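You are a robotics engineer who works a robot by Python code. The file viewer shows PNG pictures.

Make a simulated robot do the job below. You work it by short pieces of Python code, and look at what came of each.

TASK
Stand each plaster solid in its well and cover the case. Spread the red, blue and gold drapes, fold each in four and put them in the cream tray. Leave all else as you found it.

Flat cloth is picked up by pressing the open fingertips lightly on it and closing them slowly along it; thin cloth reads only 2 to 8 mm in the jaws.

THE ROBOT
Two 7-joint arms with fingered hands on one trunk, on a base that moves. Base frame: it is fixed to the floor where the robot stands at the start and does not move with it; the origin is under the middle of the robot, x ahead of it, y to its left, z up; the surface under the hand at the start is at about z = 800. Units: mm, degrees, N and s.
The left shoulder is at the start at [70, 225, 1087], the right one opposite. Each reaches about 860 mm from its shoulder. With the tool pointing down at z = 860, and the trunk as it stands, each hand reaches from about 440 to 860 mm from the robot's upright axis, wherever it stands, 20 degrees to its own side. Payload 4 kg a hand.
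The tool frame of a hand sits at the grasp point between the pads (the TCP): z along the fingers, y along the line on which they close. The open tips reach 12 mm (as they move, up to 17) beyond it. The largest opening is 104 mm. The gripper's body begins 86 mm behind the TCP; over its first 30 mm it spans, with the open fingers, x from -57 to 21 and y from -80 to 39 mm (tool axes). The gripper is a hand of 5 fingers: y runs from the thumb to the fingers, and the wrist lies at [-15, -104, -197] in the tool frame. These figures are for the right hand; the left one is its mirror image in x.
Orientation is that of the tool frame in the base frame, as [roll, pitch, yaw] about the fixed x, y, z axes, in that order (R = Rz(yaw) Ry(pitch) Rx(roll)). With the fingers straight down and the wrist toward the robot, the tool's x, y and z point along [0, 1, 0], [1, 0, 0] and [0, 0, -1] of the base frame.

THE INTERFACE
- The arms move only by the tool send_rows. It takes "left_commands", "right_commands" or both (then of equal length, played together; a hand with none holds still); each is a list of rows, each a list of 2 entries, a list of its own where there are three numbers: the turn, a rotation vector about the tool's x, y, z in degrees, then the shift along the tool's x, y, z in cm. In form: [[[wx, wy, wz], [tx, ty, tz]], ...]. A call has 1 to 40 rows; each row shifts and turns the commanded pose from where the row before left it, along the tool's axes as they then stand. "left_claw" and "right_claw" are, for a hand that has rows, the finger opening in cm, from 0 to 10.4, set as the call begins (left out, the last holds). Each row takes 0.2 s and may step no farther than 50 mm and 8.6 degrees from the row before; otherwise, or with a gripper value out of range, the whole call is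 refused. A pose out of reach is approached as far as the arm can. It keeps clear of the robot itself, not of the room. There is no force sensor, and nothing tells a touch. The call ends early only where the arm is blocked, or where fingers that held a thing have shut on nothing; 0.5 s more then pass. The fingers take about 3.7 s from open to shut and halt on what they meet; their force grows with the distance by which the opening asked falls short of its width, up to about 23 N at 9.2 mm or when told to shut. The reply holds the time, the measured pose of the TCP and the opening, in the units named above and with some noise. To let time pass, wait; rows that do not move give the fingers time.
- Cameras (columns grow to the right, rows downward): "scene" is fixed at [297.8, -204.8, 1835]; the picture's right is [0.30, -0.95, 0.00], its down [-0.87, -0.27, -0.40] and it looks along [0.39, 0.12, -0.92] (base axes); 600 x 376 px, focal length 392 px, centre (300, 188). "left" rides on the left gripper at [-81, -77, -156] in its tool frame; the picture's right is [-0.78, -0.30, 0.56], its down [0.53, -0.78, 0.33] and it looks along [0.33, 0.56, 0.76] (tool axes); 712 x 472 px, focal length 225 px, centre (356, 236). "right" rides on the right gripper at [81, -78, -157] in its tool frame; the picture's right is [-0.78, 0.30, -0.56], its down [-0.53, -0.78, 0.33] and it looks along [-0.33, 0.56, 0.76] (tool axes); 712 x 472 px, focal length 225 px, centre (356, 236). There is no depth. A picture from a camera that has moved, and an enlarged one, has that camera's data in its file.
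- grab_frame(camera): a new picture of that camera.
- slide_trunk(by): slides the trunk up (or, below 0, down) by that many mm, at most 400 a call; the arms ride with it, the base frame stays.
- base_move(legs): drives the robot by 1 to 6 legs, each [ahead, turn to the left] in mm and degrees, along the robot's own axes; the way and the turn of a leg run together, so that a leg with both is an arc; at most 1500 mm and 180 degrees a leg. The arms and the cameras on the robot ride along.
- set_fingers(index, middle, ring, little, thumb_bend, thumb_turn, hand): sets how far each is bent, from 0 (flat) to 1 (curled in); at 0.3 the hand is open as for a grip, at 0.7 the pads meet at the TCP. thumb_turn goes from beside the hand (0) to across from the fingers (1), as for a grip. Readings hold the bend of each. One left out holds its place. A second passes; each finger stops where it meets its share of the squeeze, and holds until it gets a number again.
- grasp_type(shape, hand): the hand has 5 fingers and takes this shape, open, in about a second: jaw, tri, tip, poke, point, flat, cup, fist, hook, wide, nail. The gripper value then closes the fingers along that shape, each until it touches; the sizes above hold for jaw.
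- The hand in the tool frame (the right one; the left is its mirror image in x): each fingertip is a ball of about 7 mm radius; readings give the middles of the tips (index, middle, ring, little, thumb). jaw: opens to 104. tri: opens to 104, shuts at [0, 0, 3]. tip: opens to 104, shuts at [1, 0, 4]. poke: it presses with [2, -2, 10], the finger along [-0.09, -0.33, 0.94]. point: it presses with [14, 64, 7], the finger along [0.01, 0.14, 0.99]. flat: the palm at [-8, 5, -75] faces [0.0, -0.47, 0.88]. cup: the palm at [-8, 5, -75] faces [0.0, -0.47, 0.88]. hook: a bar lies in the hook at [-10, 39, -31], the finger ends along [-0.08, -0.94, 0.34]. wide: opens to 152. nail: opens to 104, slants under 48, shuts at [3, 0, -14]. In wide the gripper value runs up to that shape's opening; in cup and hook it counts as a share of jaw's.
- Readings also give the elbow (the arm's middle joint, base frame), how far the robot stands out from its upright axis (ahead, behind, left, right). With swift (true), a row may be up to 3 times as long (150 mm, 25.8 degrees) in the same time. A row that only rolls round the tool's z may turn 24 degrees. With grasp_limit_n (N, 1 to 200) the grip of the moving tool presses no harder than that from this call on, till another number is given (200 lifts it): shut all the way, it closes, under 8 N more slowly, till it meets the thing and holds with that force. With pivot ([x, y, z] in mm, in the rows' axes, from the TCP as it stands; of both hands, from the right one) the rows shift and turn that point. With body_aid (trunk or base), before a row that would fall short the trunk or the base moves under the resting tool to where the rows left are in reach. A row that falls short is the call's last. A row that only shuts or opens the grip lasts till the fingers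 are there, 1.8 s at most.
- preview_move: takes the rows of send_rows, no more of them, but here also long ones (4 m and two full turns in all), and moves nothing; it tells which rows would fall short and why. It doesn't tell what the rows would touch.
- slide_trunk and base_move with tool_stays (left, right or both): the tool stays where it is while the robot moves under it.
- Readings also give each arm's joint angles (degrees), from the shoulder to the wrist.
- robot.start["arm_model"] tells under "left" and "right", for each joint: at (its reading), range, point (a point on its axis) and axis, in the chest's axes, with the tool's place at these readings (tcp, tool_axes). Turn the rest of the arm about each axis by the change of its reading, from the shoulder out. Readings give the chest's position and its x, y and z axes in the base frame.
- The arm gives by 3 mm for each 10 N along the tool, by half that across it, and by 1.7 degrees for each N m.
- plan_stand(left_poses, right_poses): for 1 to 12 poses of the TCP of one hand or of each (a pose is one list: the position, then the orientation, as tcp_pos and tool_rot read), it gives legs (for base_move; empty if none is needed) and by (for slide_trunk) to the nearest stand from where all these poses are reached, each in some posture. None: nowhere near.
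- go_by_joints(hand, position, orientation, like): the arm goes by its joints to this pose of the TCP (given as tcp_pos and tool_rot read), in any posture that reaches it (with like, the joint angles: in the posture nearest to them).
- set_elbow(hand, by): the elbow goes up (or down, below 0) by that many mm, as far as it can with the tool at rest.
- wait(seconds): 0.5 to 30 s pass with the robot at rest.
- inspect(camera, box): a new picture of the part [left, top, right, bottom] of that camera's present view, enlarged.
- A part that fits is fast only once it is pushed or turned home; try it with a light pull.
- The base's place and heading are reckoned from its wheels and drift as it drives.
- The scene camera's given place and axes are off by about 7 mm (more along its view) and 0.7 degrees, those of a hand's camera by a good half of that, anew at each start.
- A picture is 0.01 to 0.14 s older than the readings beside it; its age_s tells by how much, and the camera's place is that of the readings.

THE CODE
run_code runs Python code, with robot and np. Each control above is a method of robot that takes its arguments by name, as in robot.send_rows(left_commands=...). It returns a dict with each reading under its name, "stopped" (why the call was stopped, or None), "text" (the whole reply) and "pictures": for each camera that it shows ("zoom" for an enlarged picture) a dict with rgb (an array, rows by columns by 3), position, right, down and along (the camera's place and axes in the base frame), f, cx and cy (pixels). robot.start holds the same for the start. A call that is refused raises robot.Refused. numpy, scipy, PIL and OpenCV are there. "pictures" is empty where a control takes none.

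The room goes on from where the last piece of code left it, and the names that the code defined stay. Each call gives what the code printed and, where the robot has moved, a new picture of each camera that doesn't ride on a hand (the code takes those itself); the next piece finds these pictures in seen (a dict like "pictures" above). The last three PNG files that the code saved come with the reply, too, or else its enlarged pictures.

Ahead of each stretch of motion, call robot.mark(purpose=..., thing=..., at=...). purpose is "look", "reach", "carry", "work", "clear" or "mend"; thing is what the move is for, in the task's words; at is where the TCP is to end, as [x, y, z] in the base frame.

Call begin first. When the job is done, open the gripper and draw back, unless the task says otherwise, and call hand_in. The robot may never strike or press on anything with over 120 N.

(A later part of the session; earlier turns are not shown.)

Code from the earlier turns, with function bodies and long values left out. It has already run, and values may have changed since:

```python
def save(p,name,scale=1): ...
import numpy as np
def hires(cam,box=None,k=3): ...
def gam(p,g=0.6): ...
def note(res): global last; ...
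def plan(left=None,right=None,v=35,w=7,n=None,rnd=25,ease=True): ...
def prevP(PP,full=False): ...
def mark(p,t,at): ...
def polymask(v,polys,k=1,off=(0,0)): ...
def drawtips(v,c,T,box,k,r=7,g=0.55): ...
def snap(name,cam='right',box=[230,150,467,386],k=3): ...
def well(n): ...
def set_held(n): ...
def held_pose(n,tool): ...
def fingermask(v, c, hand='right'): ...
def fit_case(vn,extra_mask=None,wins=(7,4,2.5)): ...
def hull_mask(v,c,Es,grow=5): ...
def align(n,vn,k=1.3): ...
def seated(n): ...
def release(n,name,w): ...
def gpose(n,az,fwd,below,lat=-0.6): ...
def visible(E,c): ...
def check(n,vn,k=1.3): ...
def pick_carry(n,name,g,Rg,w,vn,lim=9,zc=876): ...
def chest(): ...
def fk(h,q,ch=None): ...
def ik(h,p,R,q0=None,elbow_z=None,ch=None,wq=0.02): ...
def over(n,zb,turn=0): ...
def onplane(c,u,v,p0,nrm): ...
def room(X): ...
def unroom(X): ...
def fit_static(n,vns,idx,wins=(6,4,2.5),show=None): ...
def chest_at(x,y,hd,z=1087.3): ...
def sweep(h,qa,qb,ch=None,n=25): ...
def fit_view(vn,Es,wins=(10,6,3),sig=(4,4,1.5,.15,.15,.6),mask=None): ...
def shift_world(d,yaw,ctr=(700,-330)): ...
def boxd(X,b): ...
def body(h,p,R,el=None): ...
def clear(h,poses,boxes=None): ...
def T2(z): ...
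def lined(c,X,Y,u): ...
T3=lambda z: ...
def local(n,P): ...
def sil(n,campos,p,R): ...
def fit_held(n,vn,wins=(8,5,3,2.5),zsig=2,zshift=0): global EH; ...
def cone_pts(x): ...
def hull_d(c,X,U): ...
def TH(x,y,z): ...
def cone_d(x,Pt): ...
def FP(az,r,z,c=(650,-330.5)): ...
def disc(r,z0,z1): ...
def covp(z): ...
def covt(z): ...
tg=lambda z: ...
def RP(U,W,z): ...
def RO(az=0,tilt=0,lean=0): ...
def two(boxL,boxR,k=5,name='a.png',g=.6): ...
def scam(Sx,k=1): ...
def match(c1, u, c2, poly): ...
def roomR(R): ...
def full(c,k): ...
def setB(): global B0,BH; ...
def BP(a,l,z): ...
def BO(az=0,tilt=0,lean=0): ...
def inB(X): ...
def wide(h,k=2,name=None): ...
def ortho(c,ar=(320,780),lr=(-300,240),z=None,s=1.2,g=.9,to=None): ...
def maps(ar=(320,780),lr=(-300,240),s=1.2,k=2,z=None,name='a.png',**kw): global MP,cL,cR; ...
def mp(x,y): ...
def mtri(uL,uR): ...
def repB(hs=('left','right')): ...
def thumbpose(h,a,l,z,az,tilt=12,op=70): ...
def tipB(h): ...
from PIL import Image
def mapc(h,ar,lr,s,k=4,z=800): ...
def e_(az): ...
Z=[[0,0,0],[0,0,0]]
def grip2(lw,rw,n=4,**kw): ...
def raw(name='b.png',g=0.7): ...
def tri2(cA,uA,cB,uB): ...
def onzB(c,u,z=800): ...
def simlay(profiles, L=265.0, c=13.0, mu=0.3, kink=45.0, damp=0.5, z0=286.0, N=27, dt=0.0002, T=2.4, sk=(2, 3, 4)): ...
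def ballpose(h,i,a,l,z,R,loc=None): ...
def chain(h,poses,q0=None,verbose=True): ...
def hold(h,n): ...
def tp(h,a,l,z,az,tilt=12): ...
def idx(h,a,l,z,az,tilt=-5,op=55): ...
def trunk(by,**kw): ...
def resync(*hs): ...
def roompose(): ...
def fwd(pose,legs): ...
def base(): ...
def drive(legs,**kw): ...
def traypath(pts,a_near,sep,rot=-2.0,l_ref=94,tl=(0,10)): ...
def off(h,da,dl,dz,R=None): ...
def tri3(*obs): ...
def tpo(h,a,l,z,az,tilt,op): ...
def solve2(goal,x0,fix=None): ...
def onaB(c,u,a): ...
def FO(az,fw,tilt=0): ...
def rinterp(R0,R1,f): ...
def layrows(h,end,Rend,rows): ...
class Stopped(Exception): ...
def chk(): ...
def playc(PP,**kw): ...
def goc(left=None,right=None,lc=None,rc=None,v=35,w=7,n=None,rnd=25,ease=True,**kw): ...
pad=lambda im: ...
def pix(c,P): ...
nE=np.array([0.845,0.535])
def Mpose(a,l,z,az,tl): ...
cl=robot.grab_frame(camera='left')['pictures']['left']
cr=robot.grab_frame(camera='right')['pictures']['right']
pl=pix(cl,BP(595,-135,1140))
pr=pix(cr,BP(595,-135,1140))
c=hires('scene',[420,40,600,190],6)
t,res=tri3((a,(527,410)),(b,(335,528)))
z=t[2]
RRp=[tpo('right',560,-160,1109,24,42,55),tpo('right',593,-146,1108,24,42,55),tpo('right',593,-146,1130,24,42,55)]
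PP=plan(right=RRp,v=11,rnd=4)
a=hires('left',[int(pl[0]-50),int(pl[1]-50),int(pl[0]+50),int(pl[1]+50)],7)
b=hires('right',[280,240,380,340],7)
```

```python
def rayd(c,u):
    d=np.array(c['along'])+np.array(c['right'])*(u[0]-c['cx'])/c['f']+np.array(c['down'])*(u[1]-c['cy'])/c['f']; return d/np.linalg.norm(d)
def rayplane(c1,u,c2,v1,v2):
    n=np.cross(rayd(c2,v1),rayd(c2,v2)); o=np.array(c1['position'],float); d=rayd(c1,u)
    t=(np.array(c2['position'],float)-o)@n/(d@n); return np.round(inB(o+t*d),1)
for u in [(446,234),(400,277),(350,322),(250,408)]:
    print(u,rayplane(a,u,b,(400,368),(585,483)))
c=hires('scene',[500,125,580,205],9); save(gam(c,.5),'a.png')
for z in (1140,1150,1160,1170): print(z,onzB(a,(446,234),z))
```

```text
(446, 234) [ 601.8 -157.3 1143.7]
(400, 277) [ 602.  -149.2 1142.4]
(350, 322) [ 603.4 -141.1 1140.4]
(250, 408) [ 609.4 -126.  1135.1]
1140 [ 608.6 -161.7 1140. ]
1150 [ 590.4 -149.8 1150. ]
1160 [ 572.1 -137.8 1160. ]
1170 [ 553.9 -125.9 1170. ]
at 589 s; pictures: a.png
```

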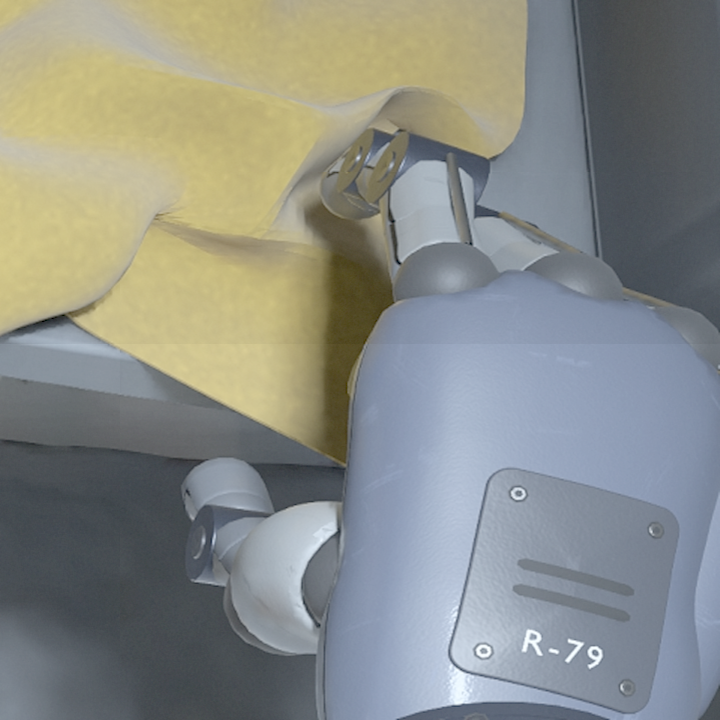

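```python
for z in (1135,1140,1144,1150):
    P=onzB(a,(446,234),z); print(P,np.round(pix(b,BP(*P))),np.round(pix(c,BP(*P))))
print('thumb ball px',np.round(pix(a,BP(*tipB('right')[1]))),np.round(pix(b,BP(*tipB('right')[1]))),np.round(pix(c,BP(*tipB('right')[1]))))
print('index ball px',np.round(pix(b,BP(*tipB('right')[0]))),np.round(pix(c,BP(*tipB('right')[0]))))
print('right edge in L', [rayplane(b,u,a,(200,268),(446,234)) for u in [(608,330),(605,420)]])
```

```text
[ 617.7 -167.7 1135. ] [615. 528.] [320. 523.]
[ 608.6 -161.7 1140. ] [593. 500.] [287. 525.]
[ 601.3 -157.  1144. ] [574. 475.] [260. 527.]
[ 590.4 -149.8 1150. ] [541. 434.] [219. 529.]
thumb ball px [472. 368.] [401. 549.] [159. 556.]
index ball px [581.  42.] [297. 254.]
right edge in L [array([ 683.2, -158.5, 1131.2]), array([ 642.1, -161.7, 1135.2])]
at 589 s; pictures: none, as the robot has not moved
```

```python
for dl in [(0,0),(28,-18),(57,-37)]:
    u=(446+dl[0],234+dl[1])
    print(dl,'with right',rayplane(a,u,b,(400+8,368+7),(585+8,483+7)),'with scene',rayplane(a,u,c,(200-62,388+65),(345-62,465+65)))
a2=hires('left',[int(pl[0]-50),int(pl[1]-80),int(pl[0]+70),int(pl[1]+40)],6)
from PIL import ImageDraw
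im=Image.fromarray(gam(a2,.6)['rgb']); d=ImageDraw.Draw(im)
for P in tipB('right'):
    q=pix(a2,BP(*P)); d.ellipse([q[0]-4,q[1]-4,q[0]+4,q[1]+4],outline='red')
im.save('a.png')
```

```text
(0, 0) with right [ 602.9 -158.  1143.1] with scene [ 605.5 -159.7 1141.7]
(28, -18) with right [ 597.2 -158.7 1145.9] with scene [ 607.3 -165.4 1140.4]
(57, -37) with right [ 591.9 -159.5 1148.5] with scene [ 609.1 -171.4 1139.1]
at 589 s; pictures: a.png
```

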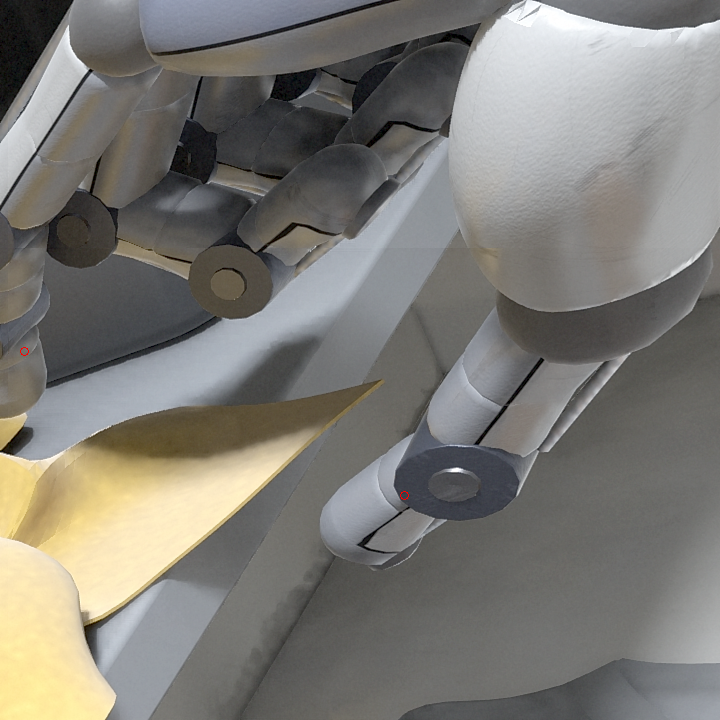

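```python
RRp=[tpo('right',602,-158,1126,28,42,32)]
r=goc(right=RRp,n=5,rc=32)
repB(('right',)); print(tipB('right'))
a=hires('left',[int(pl[0]-50),int(pl[1]-60),int(pl[0]+50),int(pl[1]+40)],7); b=hires('right',[280,230,380,330],7)
Image.fromarray(np.hstack([gam(a,.6)['rgb'],gam(b,.6)['rgb']])).save('a.png')
```

```text
t 590.6 stopped: None
  right [ 744.1 -534.9 1143.1] err [-0.4 -0.2 -1. ] 0.1 w 31.1 elb [269.0, -680.0, 1326.0] q [57, 55, -87, 104, -39, -25, 110]
  right B [ 614.7 -151.4 1143.1] err [-0.3 -0.3 -1. ] w 31.1 elbow room [ 180. -709. 1326.] q [57, 55, -87, 104, -39, -25, 110]
[[ 632.1 -142.5 1155.3]
 [ 601.8 -158.  1125.7]]
at 591 s; pictures: scene, a.png
```

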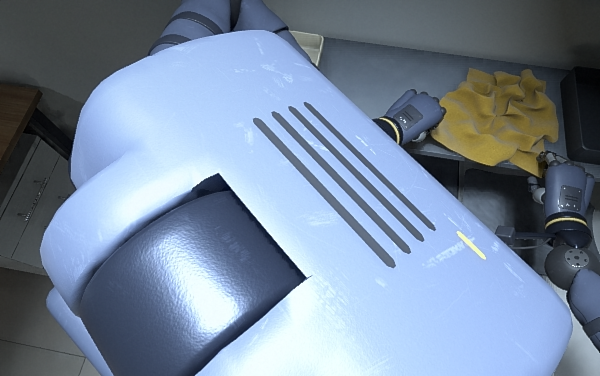

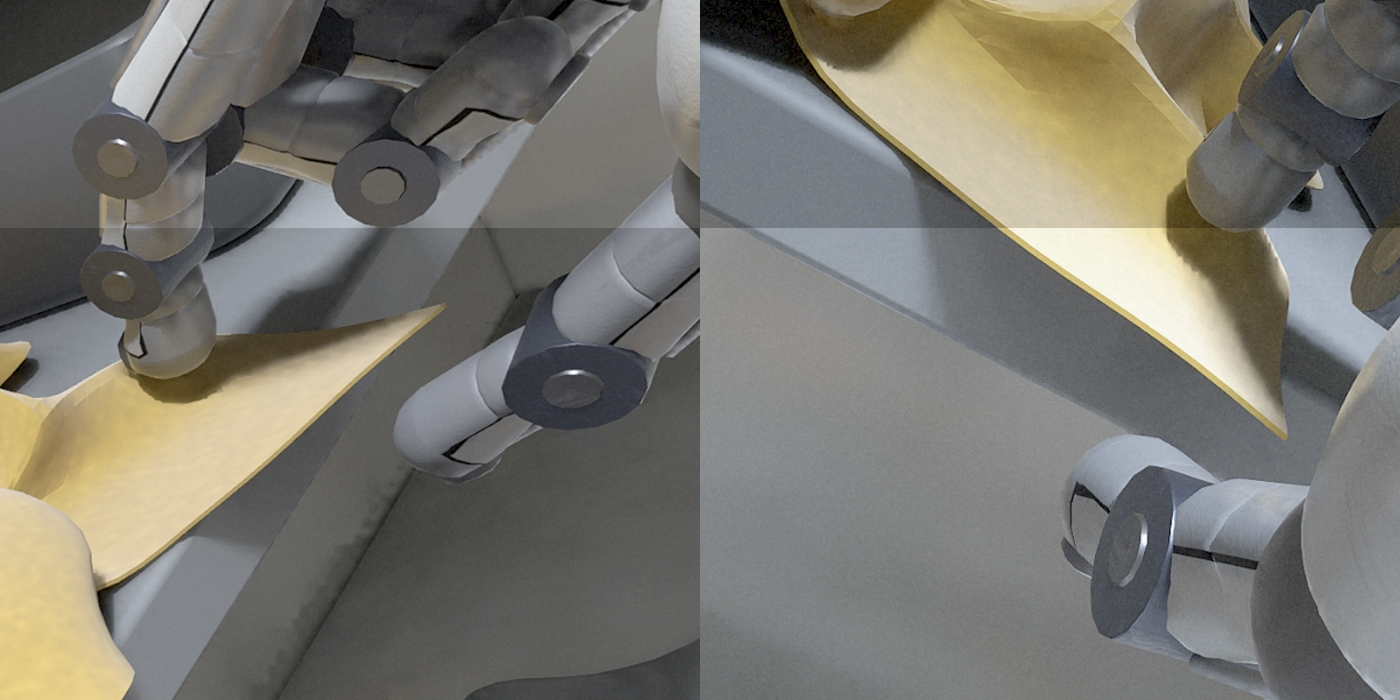

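```python
print('tip',tri3((a,(444,306)),(b,(586,438))))
print('thumb',tri3((a,(437,432)),(b,(420,487))))
print('index',tri3((a,(170,335)),(b,(535,183))))
print('right edge',tri3((a,(290,331)),(b,(589,300))))
print('front edge',rayplane(b,(480,345),a,(444,306),(280,450)))
```

```text
tip (array([ 615. , -165.7, 1137.7]), [1.2, 1.2])
thumb (array([ 611.1, -154.6, 1121.3]), [0.4, 0.4])
index (array([ 637.4, -139.7, 1151.9]), [1.0, 1.0])
right edge (array([ 632.8, -154.6, 1143.6]), [3.3, 3.3])
front edge [ 597.1 -149.8 1145.7]
at 591 s; pictures: none, as the robot has not moved
```

```python
r=goc(right=[off('right',0.5,-5.3,3.5)],n=2)
r=robot.send_rows(right_commands=[Z]*3,right_claw=0,grasp_limit_n=13); note(r); print(r['stopped'])
repB(('right',)); print(tipB('right'))
a=hires('left',[int(pl[0]-50),int(pl[1]-60),int(pl[0]+50),int(pl[1]+40)],7); b=hires('right',[280,230,380,330],7)
Image.fromarray(np.hstack([gam(a,.6)['rgb'],gam(b,.6)['rgb']])).save('a.png')
```

```text
t 591.6 stopped: None
  right [ 742.2 -540.8 1146.6] err [-0.5 -1.1 -1. ] 0.2 w 31.0 elb [265.0, -682.0, 1329.0] q [57, 56, -87, 104, -39, -24, 110]
None
  right B [ 614.8 -157.6 1147.3] err [-0.7 -1.2 -0.3] w 0.0 elbow room [ 176. -710. 1329.] q [57, 56, -87, 104, -39, -24, 110]
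[[ 617.8 -153.5 1147.3]
 [ 612.  -159.7 1140.8]]
at 595 s; pictures: scene, a.png
```

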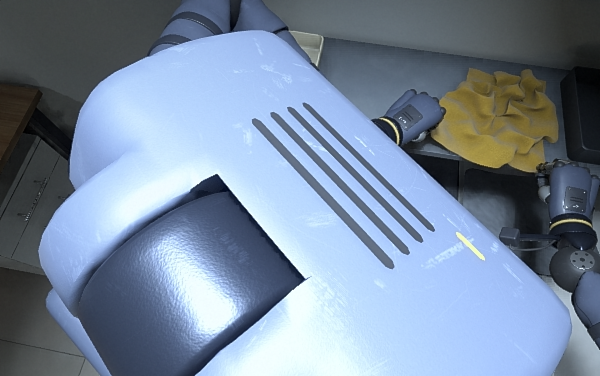

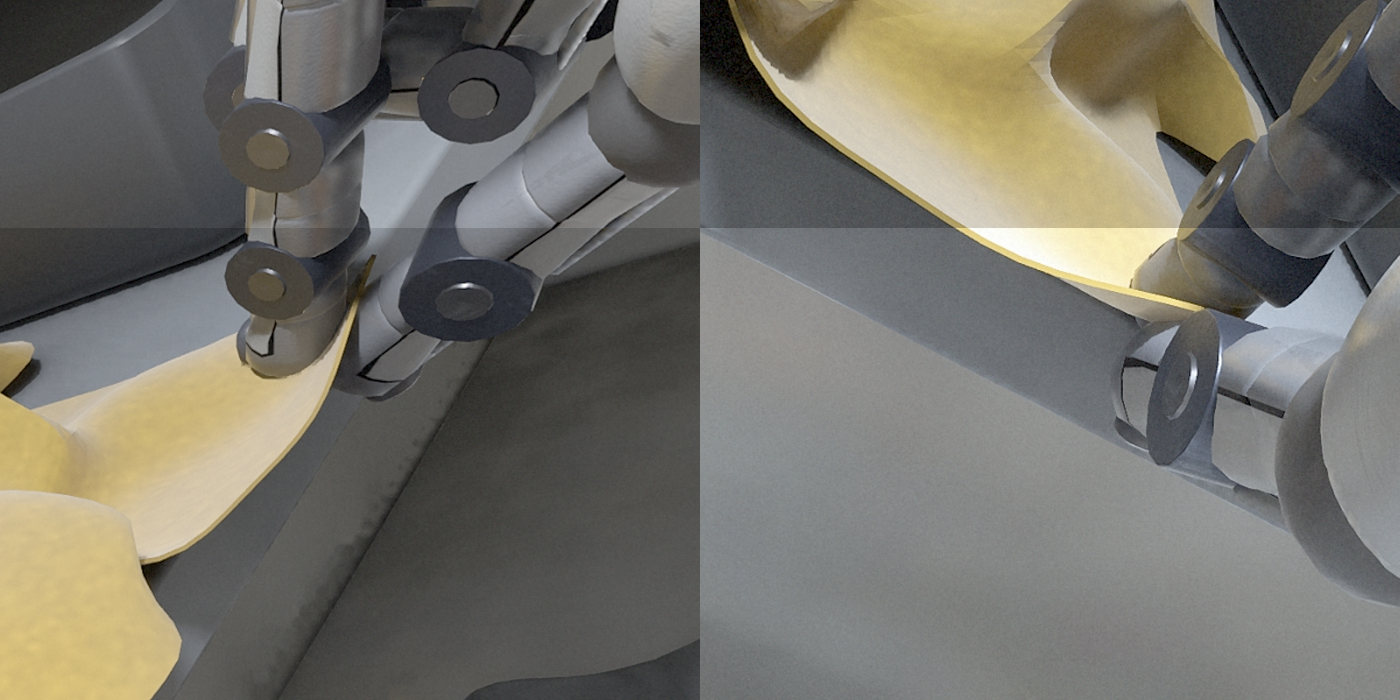

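```python
LLp=[(BP(545,75,1260),BO(-10,30)),(BP(555,112,1385),BO(-10,20))]
RRp=[(BP(600,-150,1235),BO(22,34)),(BP(565,-136,1385),BO(10,20))]
chain('left',LLp); chain('right',RRp)
PP=plan(left=LLp,right=RRp,v=20); assert prevP(PP)
mark('carry','gold drape to the counter',LLp[-1][0])
r=playc(PP)
repB()
raw('b.png')
```

```text
left [ 545.   75. 1260.] err 0.0 [  94.   40. -107.  129.   14.  -75.   98.] elbow [ 337.  424. 1452.]
   left [ 555.  112. 1385.] err 0.0 [110.  47. -94. 123.  53. -71.  75.] elbow [ 300.  451. 1520.]
   right [ 600. -150. 1235.] err 0.0 [  82.   58. -100.  118.    4.  -38.   86.] elbow [ 261. -493. 1410.]
   right [ 565. -136. 1385.] err 0.0 [107.  50. -91. 121.  53. -69.  69.] elbow [ 288. -466. 1504.]
preview 15 rows: every row is in reach
t 598.0 stopped: None
  left [ 800.7 -270.1 1384.3] err [ 0.3  0.6 -0.7] 0.2 w 0.0 elb [708.0, 146.0, 1533.0] q [113, 46, -98, 123, 54, -69, 76]
  right [ 704.4 -500.  1384.2] err [-1.   0.  -0.8] 0.2 w 0.0 elb [309.0, -679.9, 1525.0] q [113, 50, -98, 122, 54, -65, 72]
  left B [ 555.   112.7 1384.3] err [ 0.   0.7 -0.7] w 0.0 elbow room [ 721.   54. 1533.] q [113, 46, -98, 123, 54, -69, 76]
  right B [ 564.  -136.4 1384.2] err [-1.  -0.4 -0.8] w 0.0 elbow room [ 219. -714. 1525.] q [113, 50, -98, 122, 54, -65, 72]
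at 598 s; pictures: scene, b.png
```

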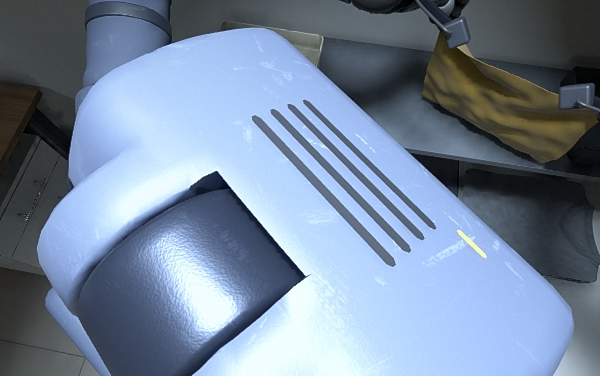

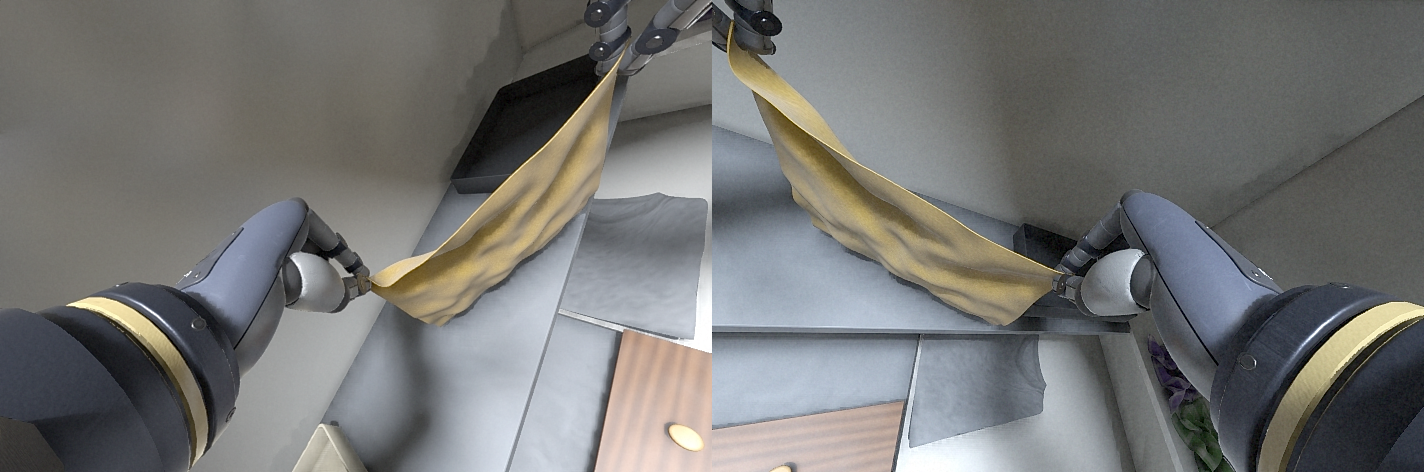

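```python
a=hires('left',[350,20,650,340],3); b=hires('right',[0,10,380,340],3); c=hires('scene',[410,20,600,180],5)
save(gam(a,.6),'a.png'); save(gam(b,.6),'b.png'); save(gam(c,.5),'c.png')
```

```text
at 598 s; pictures: a.png, b.png, c.png
```

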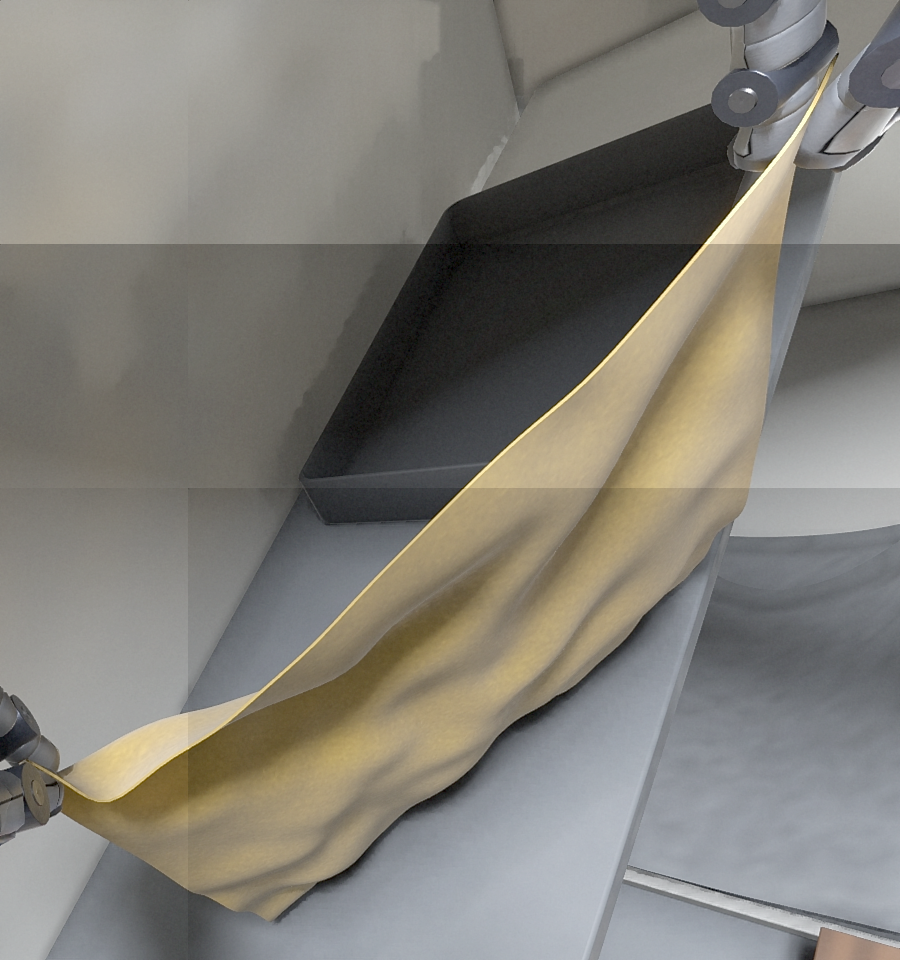

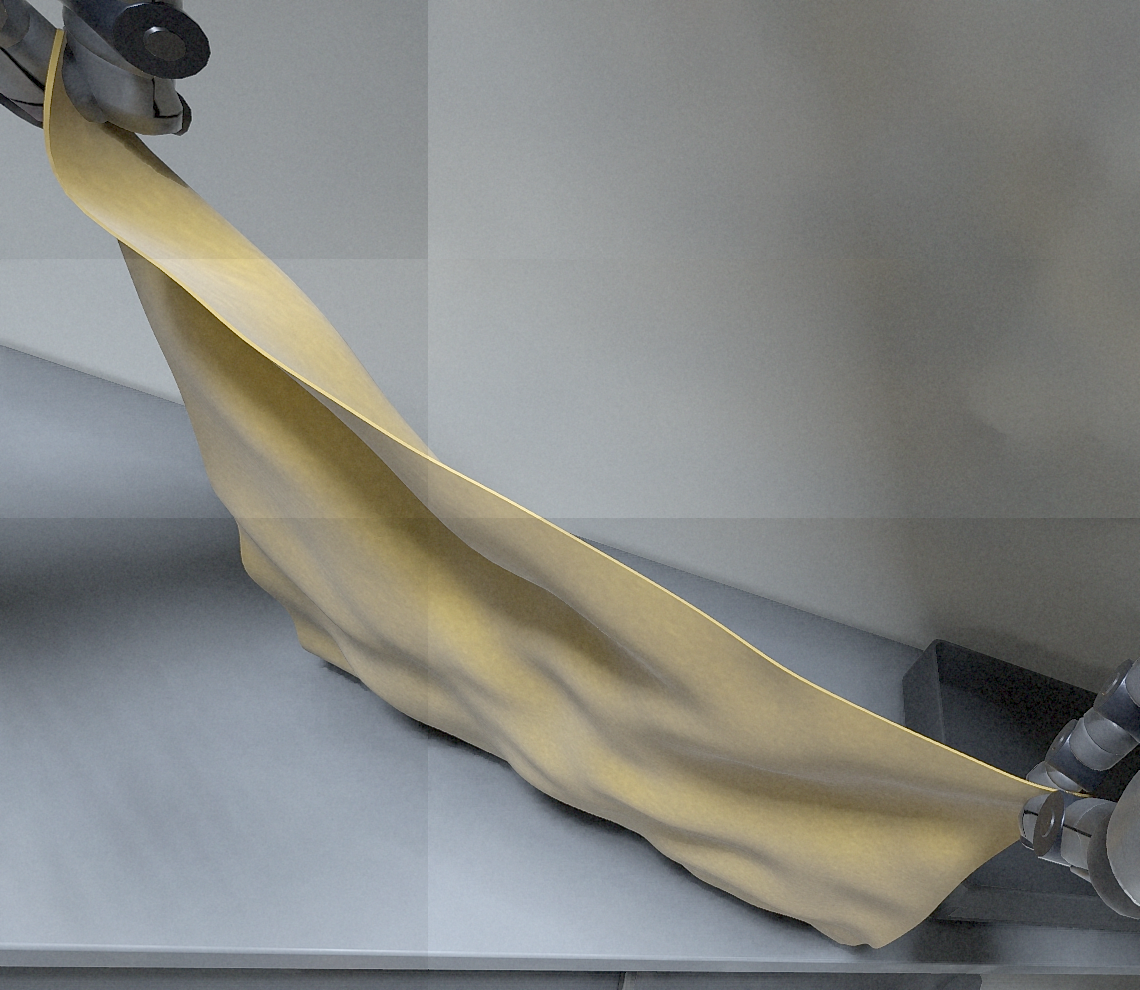

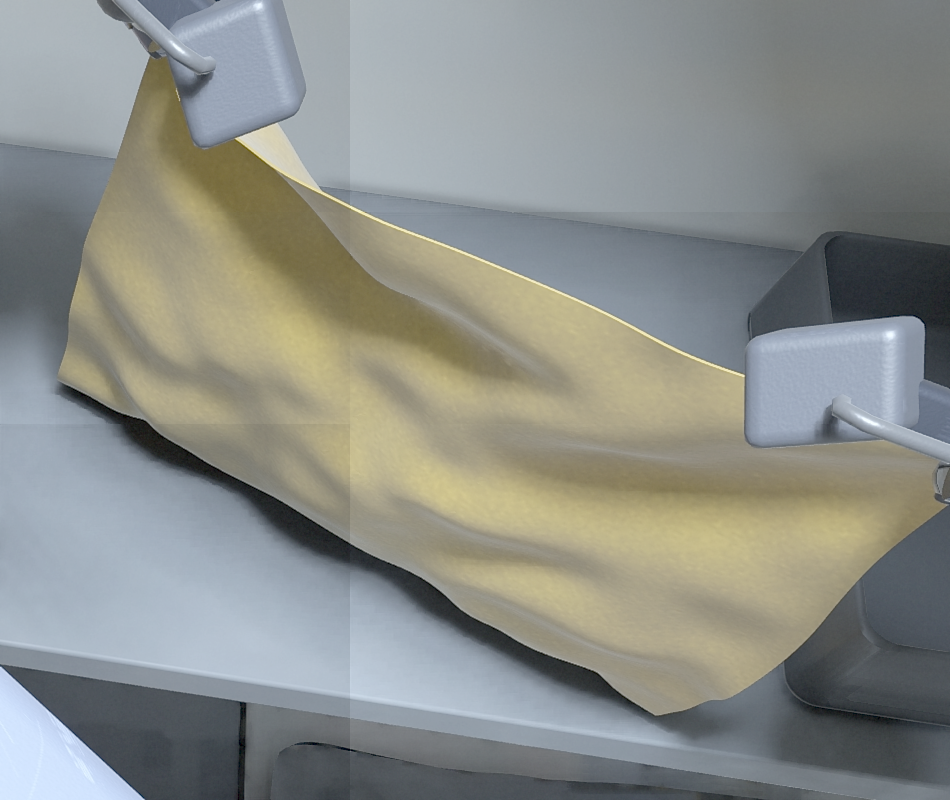

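```python
print(tri3((a,(273,920)),(b,(301,647))),tri3((a,(735,520)),(b,(877,946))))
legs=[[-178,0],[65,-55.5],[97,0]]
print(fwd(roompose(),legs))
mark('carry','gold drape to the counter',RP(108,-790,1385))
r=drive(legs)
repB()
raw('b.png')
```

```text
(array([ 589.3,  107.6, 1180.7]), [2.7, 2.7]) (array([ 618.9, -158.4, 1186.3]), [0.9, 0.9])
[ 114.2 -226.6  -87.6]
base room [ 117.5 -226.1    0. ] -88.3
drive None [ 117.5 -226.1  -88.4]
  left B [ 563.8  107.4 1379.1] err [ 0.  0. -1.] w 0.0 elbow room [ 573. -509. 1533.] q [113, 46, -98, 122, 54, -69, 76]
  right B [ 573.  -142.  1379.1] err [ 0.  0. -1.] w 0.0 elbow room [-345. -518. 1524.] q [113, 50, -98, 122, 54, -65, 72]
at 604 s; pictures: scene, b.png
```

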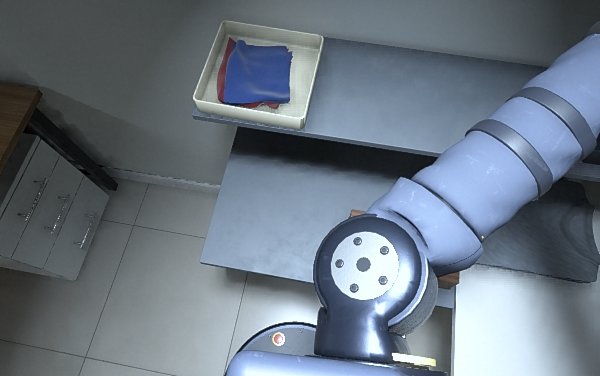

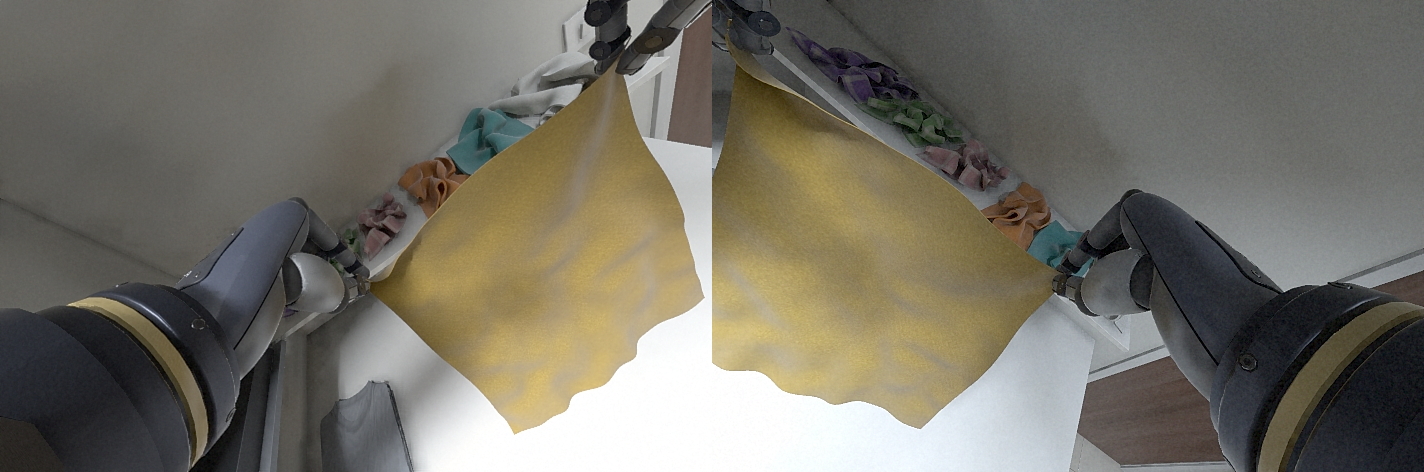

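```python
a=hires('left',[356,20,712,472],2); b=hires('right',[0,20,380,472],2)
Image.fromarray(np.hstack([gam(a,.8)['rgb'],gam(b,.8)['rgb']])).save('a.png')
```

```text
at 606 s; pictures: a.png
```

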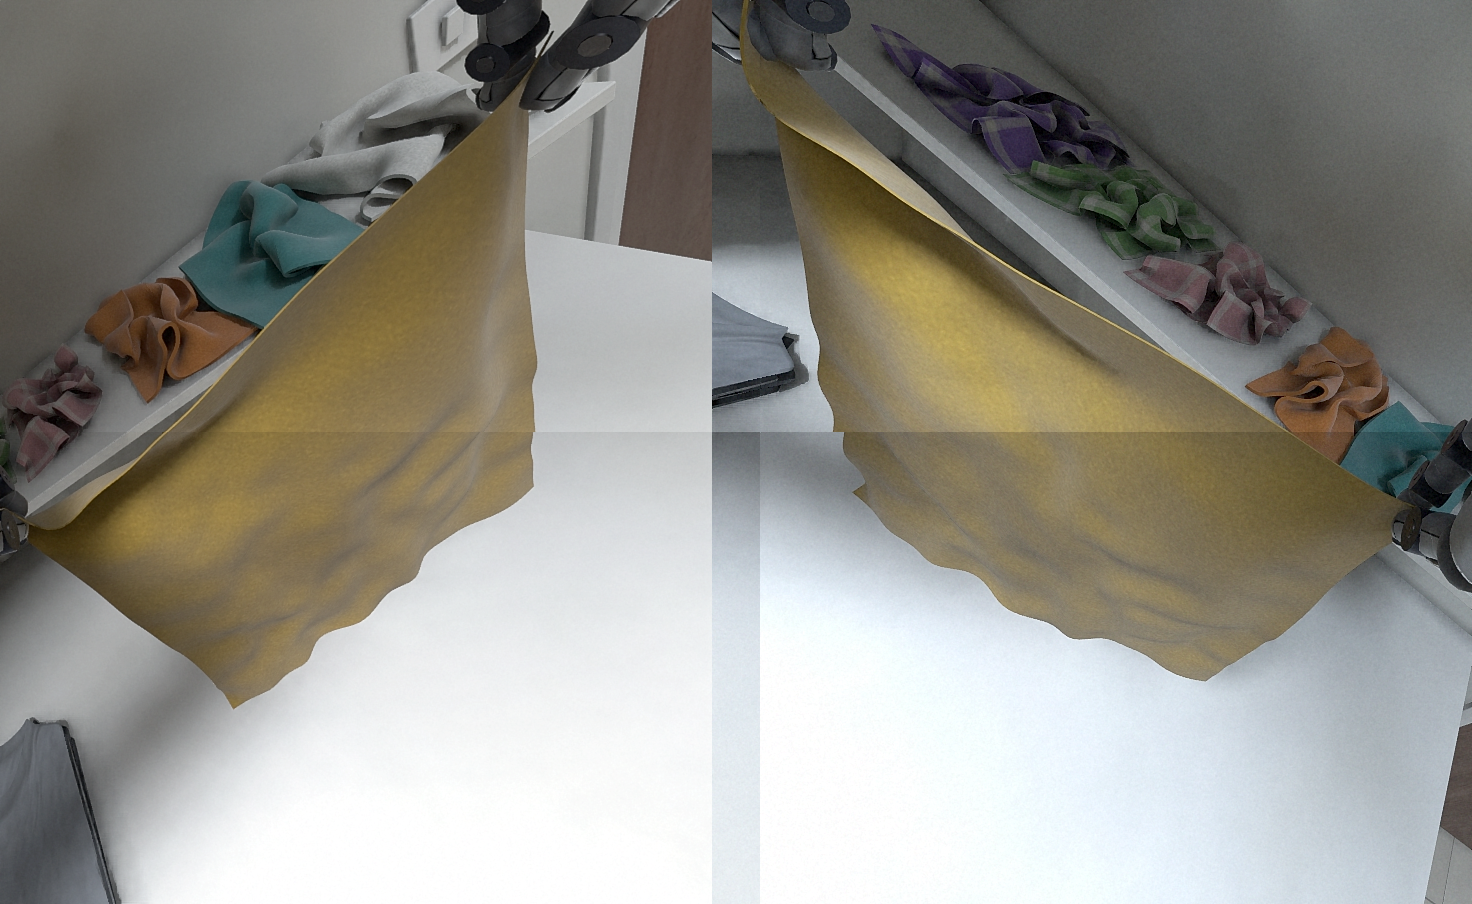

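```python
print(tri3((a,(233,708)),(b,(140,491))),tri3((a,(534,487)),(b,(495,680))))
r=trunk(-195); resync(); repB()
cl=robot.grab_frame(camera='left')['pictures']['left']; cr=robot.grab_frame(camera='right')['pictures']['right']
im=np.hstack([cl['rgb'][:,356:],cr['rgb'][:,:356]]); Image.fromarray(im).resize((1424,944),Image.LANCZOS).save('a.png')
maps(ar=(330,860),lr=(-300,300),s=1.0,z=799,name='b.png')
```

```text
(array([ 559.2,  117. , 1091.7]), [6.5, 6.5]) (array([ 584.8, -151.3, 1068.7]), [6.2, 6.2])
trunk -194.0 None [-740.0, 200.0]
  left B [ 554.4  107.2 1189.3] err [ 0.  0. -1.] w 0.0 elbow room [ 572. -510. 1338.] q [113, 46, -98, 122, 54, -69, 76]
  right B [ 563.8 -142.  1189.3] err [ 0.  0. -1.] w 0.0 elbow room [-345. -518. 1330.] q [113, 50, -98, 122, 54, -65, 72]
at 611 s; pictures: scene, a.png, b.png
```

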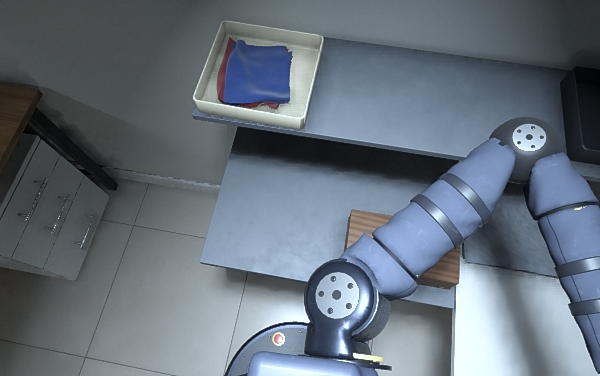

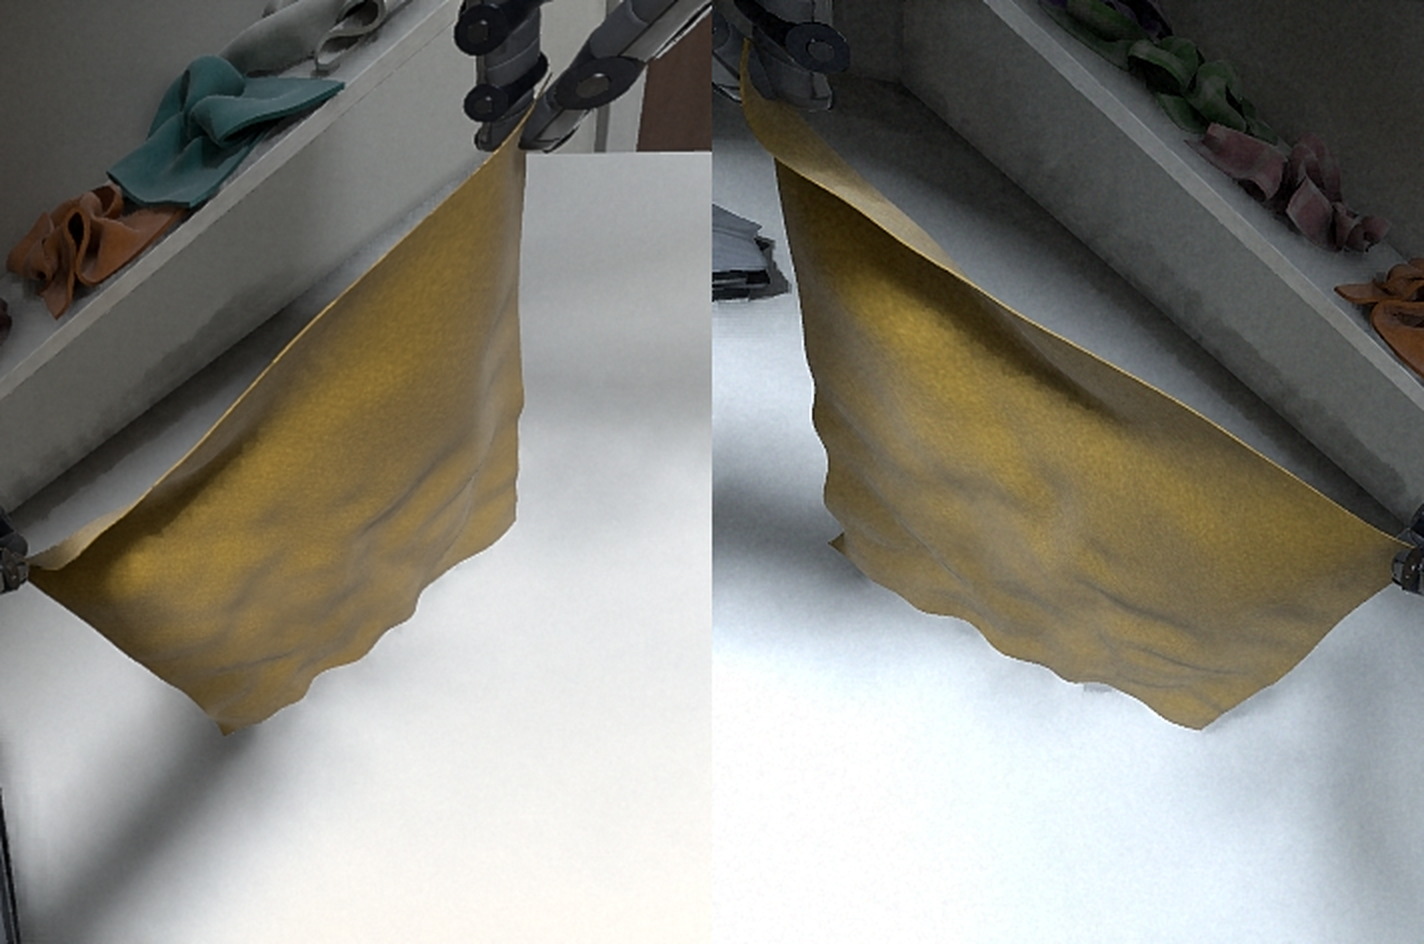

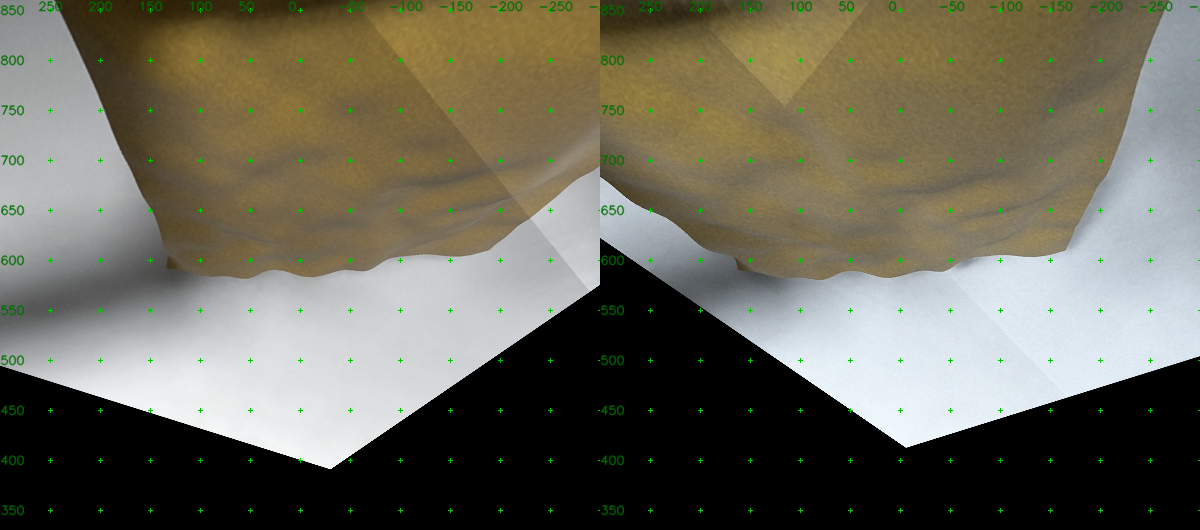

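```python
fL=lambda u:(u[0]/2+356,u[1]/2); fR=lambda u:((u[0]-712)/2,u[1]/2)
print('BL',tri3((cl,fL((225,736))),(cr,fR((829,543)))))
print('BR',tri3((cl,fL((515,521))),(cr,fR((1203,730)))))
print('mid',tri3((cl,fL((325,671))),(cr,fR((975,628)))),tri3((cl,fL((420,590))),(cr,fR((1098,682)))))
for z in (880,890): print(onzB(cl,fL((225,736)),z),onzB(cr,fR((829,543)),z),onzB(cl,fL((515,521)),z),onzB(cr,fR((1203,730)),z))
```

```text
BL (array([556.6, 115.4, 902.3]), [3.3, 3.3])
BR (array([ 593.2, -156.7,  856.1]), [2.0, 2.0])
mid (array([567.4,  25.9, 874.5]), [3.7, 3.7]) (array([575. , -64.3, 885.3]), [3.9, 3.9])
[567.9 119.4 880. ] [560.3 125.4 880. ] [ 585.9 -145.8  880. ] [ 582.3 -152.9  880. ]
[564.4 117.8 890. ] [557.1 120.5 890. ] [ 582.  -141.3  890. ] [ 578.7 -151.4  890. ]
at 611 s; pictures: none, as the robot has not moved
```

```python
LLs=[(BP(728,117,1119),BO(-8,20))]; RRs=[(BP(728,-137,1121),BO(8,20))]
chain('left',LLs+[(BP(405,117,824),BO(-8,40))]); chain('right',RRs+[(BP(405,-137,824),BO(8,40))])
PP=plan(left=LLs,right=RRs,v=17); assert prevP(PP)
mark('work','gold drape: spread it on the counter',BP(405,117,824))
r=playc(PP); repB()
cl=robot.grab_frame(camera='left')['pictures']['left']; cr=robot.grab_frame(camera='right')['pictures']['right']
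im=np.hstack([cl['rgb'][:,356:],cr['rgb'][:,:356]]); Image.fromarray((255*(im/255)**0.7).astype(np.uint8)).resize((1424,944),Image.LANCZOS).save('a.png')
```

```text
left [ 728.  117. 1119.] err 0.0 [ 101.   33. -102.   85.   50.  -49.   65.] elbow [ 356.  383. 1295.]
   left [405. 117. 824.] err 0.0 [  53.   38. -129.  117.  -47.  -93.  121.] elbow [ 281.  411. 1074.]
   right [ 728. -137. 1121.] err 0.0 [ 101.   34. -102.   85.   51.  -48.   63.] elbow [ 350. -397. 1294.]
   right [ 405. -137.  824.] err 0.0 [  53.   41. -129.  118.  -48.  -91.  121.] elbow [ 270. -431. 1078.]
preview 14 rows: every row is in reach
t 614.7 stopped: None
  left [ 375.7 -909.3 1116.2] err [ 0.8  0.6 -2.8] 0.3 w 0.0 elb [580.0, -501.0, 1294.0] q [101, 33, -102, 85, 50, -48, 65]
  right [ 123.6 -949.5 1118.5] err [-0.5  0.2 -2.5] 0.1 w 0.0 elb [-193.0, -617.0, 1293.0] q [101, 34, -102, 85, 50, -48, 64]
  left B [ 727.5  117.8 1116.2] err [-0.5  0.8 -2.8] w 0.0 elbow room [ 511. -571. 1294.] q [101, 33, -102, 85, 50, -48, 65]
  right B [ 727.8 -137.4 1118.5] err [-0.2 -0.4 -2.5] w 0.0 elbow room [-270. -587. 1293.] q [101, 34, -102, 85, 50, -48, 64]
at 615 s; pictures: scene, a.png
```

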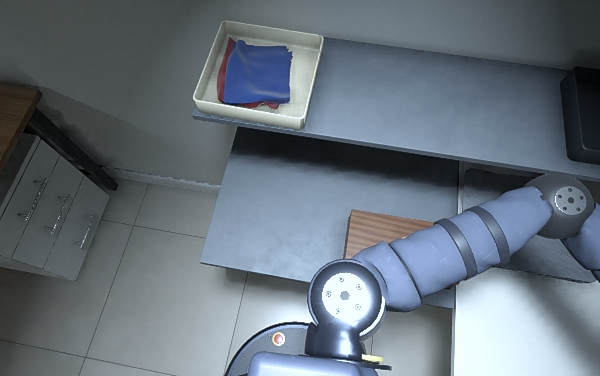

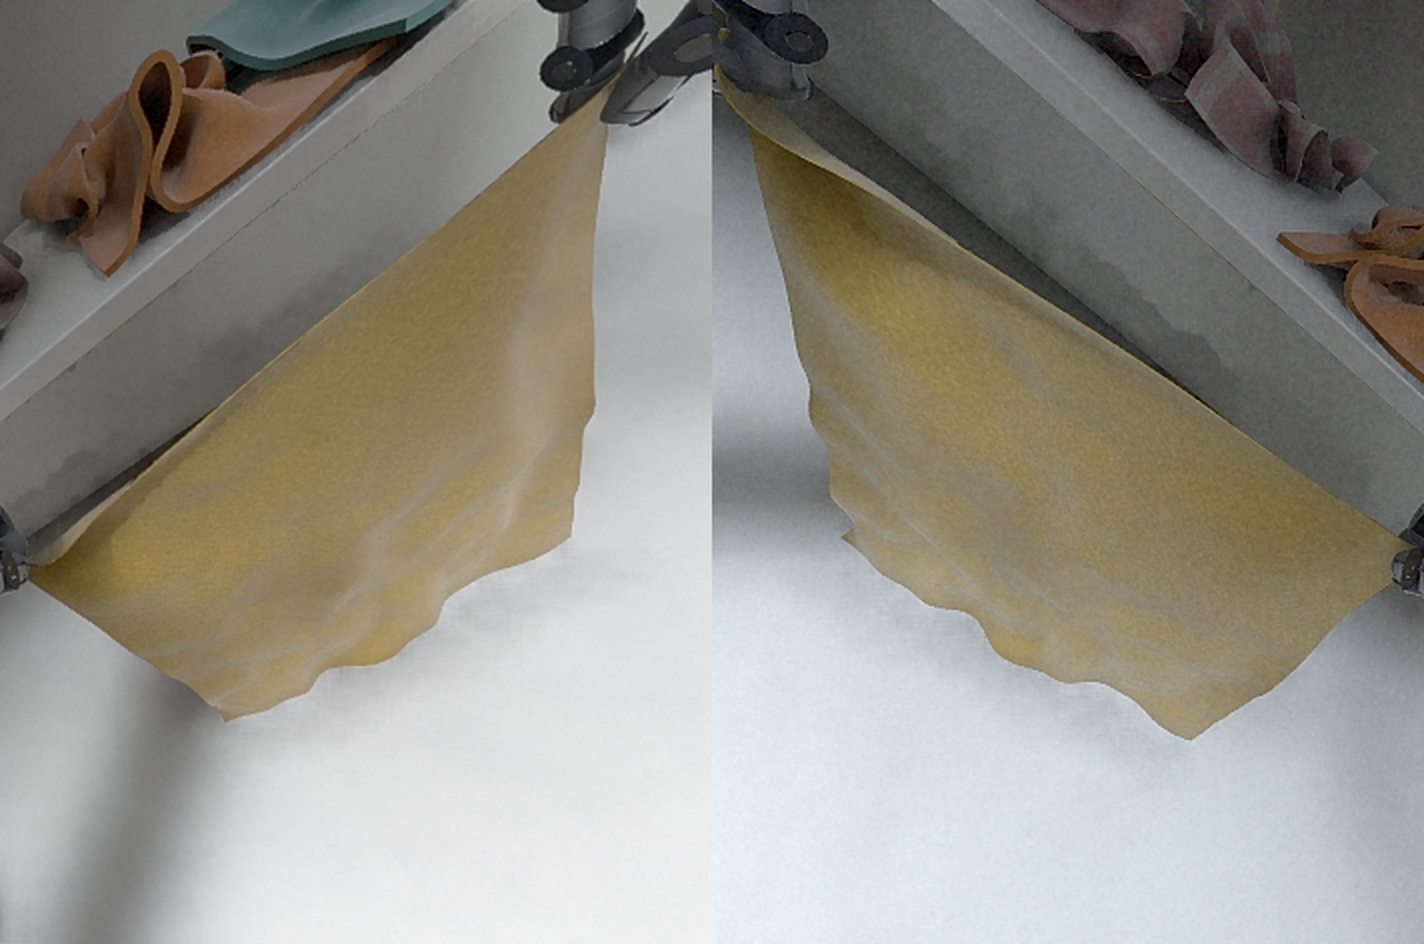

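```python
print('BL',tri3((cl,fL((225,722))),(cr,fR((842,537)))))
print('BR',tri3((cl,fL((571,536))),(cr,fR((1192,740)))))
print('mid',tri3((cl,fL((327,668))),(cr,fR((968,617)))),tri3((cl,fL((445,600))),(cr,fR((1090,682)))))
rows=[(-30,-10),(-35,-24),(-34,-35)]+[(-32,-36)]*6+[(-25,-16),(-13,-7)]
LL=layrows('left',(408,117,824),BO(-8,36),rows); RR=layrows('right',(408,-137,824),BO(8,36),rows)
print([tuple(np.round(inB(p))) for p,_ in LL])
import inspect as _i
print(type(PP),len(PP), type(PP[0]) if not isinstance(PP,dict) else PP.keys())
```

```text
BL (array([738.8, 122.5, 824.9]), [3.3, 3.3])
BR (array([ 745. , -149. ,  790.4]), [2.7, 2.7])
mid (array([738.6,  36.4, 814.2]), [4.5, 4.5]) (array([739.6, -56.1, 813.4]), [4.0, 4.0])
[(np.float64(699.0), np.float64(117.0), np.float64(1109.0)), (np.float64(665.0), np.float64(117.0), np.float64(1086.0)), (np.float64(632.0), np.float64(117.0), np.float64(1053.0)), (np.float64(601.0), np.float64(117.0), np.float64(1018.0)), (np.float64(569.0), np.float64(117.0), np.float64(984.0)), (np.float64(538.0), np.float64(117.0), np.float64(949.0)), (np.float64(507.0), np.float64(117.0), np.float64(915.0)), (np.float64(476.0), np.float64(117.0), np.float64(881.0)), (np.float64(445.0), np.float64(117.0), np.float64(846.0)), (np.float64(421.0), np.float64(117.0), np.float64(831.0)), (np.float64(408.0), np.float64(117.0), np.float64(824.0))]
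<class 'dict'> 2 dict_keys(['left', 'right'])
at 615 s; pictures: none, as the robot has not moved
```

```python
print(type(PP['left'][0]),len(PP['left'][0]))
PP={'left':LL,'right':RR}
assert prevP(PP)
r=playc(PP); repB()
maps(ar=(350,800),lr=(-220,200),s=1.5,z=801)
raw('b.png')
```

```text
<class 'tuple'> 2
preview 11 rows: every row is in reach
t 619.7 stopped: None
  left [ 325.8 -593.5  821.8] err [ 0.9  0.4 -2.2] 0.5 w 0.0 elb [607.0, -407.0, 1073.0] q [51, 41, -123, 119, -43, -88, 116]
  right [  73.9 -632.5  822.1] err [-0.1  1.1 -1.9] 0.4 w 0.0 elb [-255.0, -528.0, 1075.0] q [49, 44, -121, 120, -46, -85, 116]
  left B [407.8 118.  821.8] err [-0.2  1.  -2.2] w 0.0 elbow room [ 550. -481. 1073.] q [51, 41, -123, 119, -43, -88, 116]
  right B [ 406.9 -136.9  822.1] err [-1.1  0.1 -1.9] w 0.0 elbow room [-320. -491. 1075.] q [49, 44, -121, 120, -46, -85, 116]
at 620 s; pictures: scene, a.png, b.png
```

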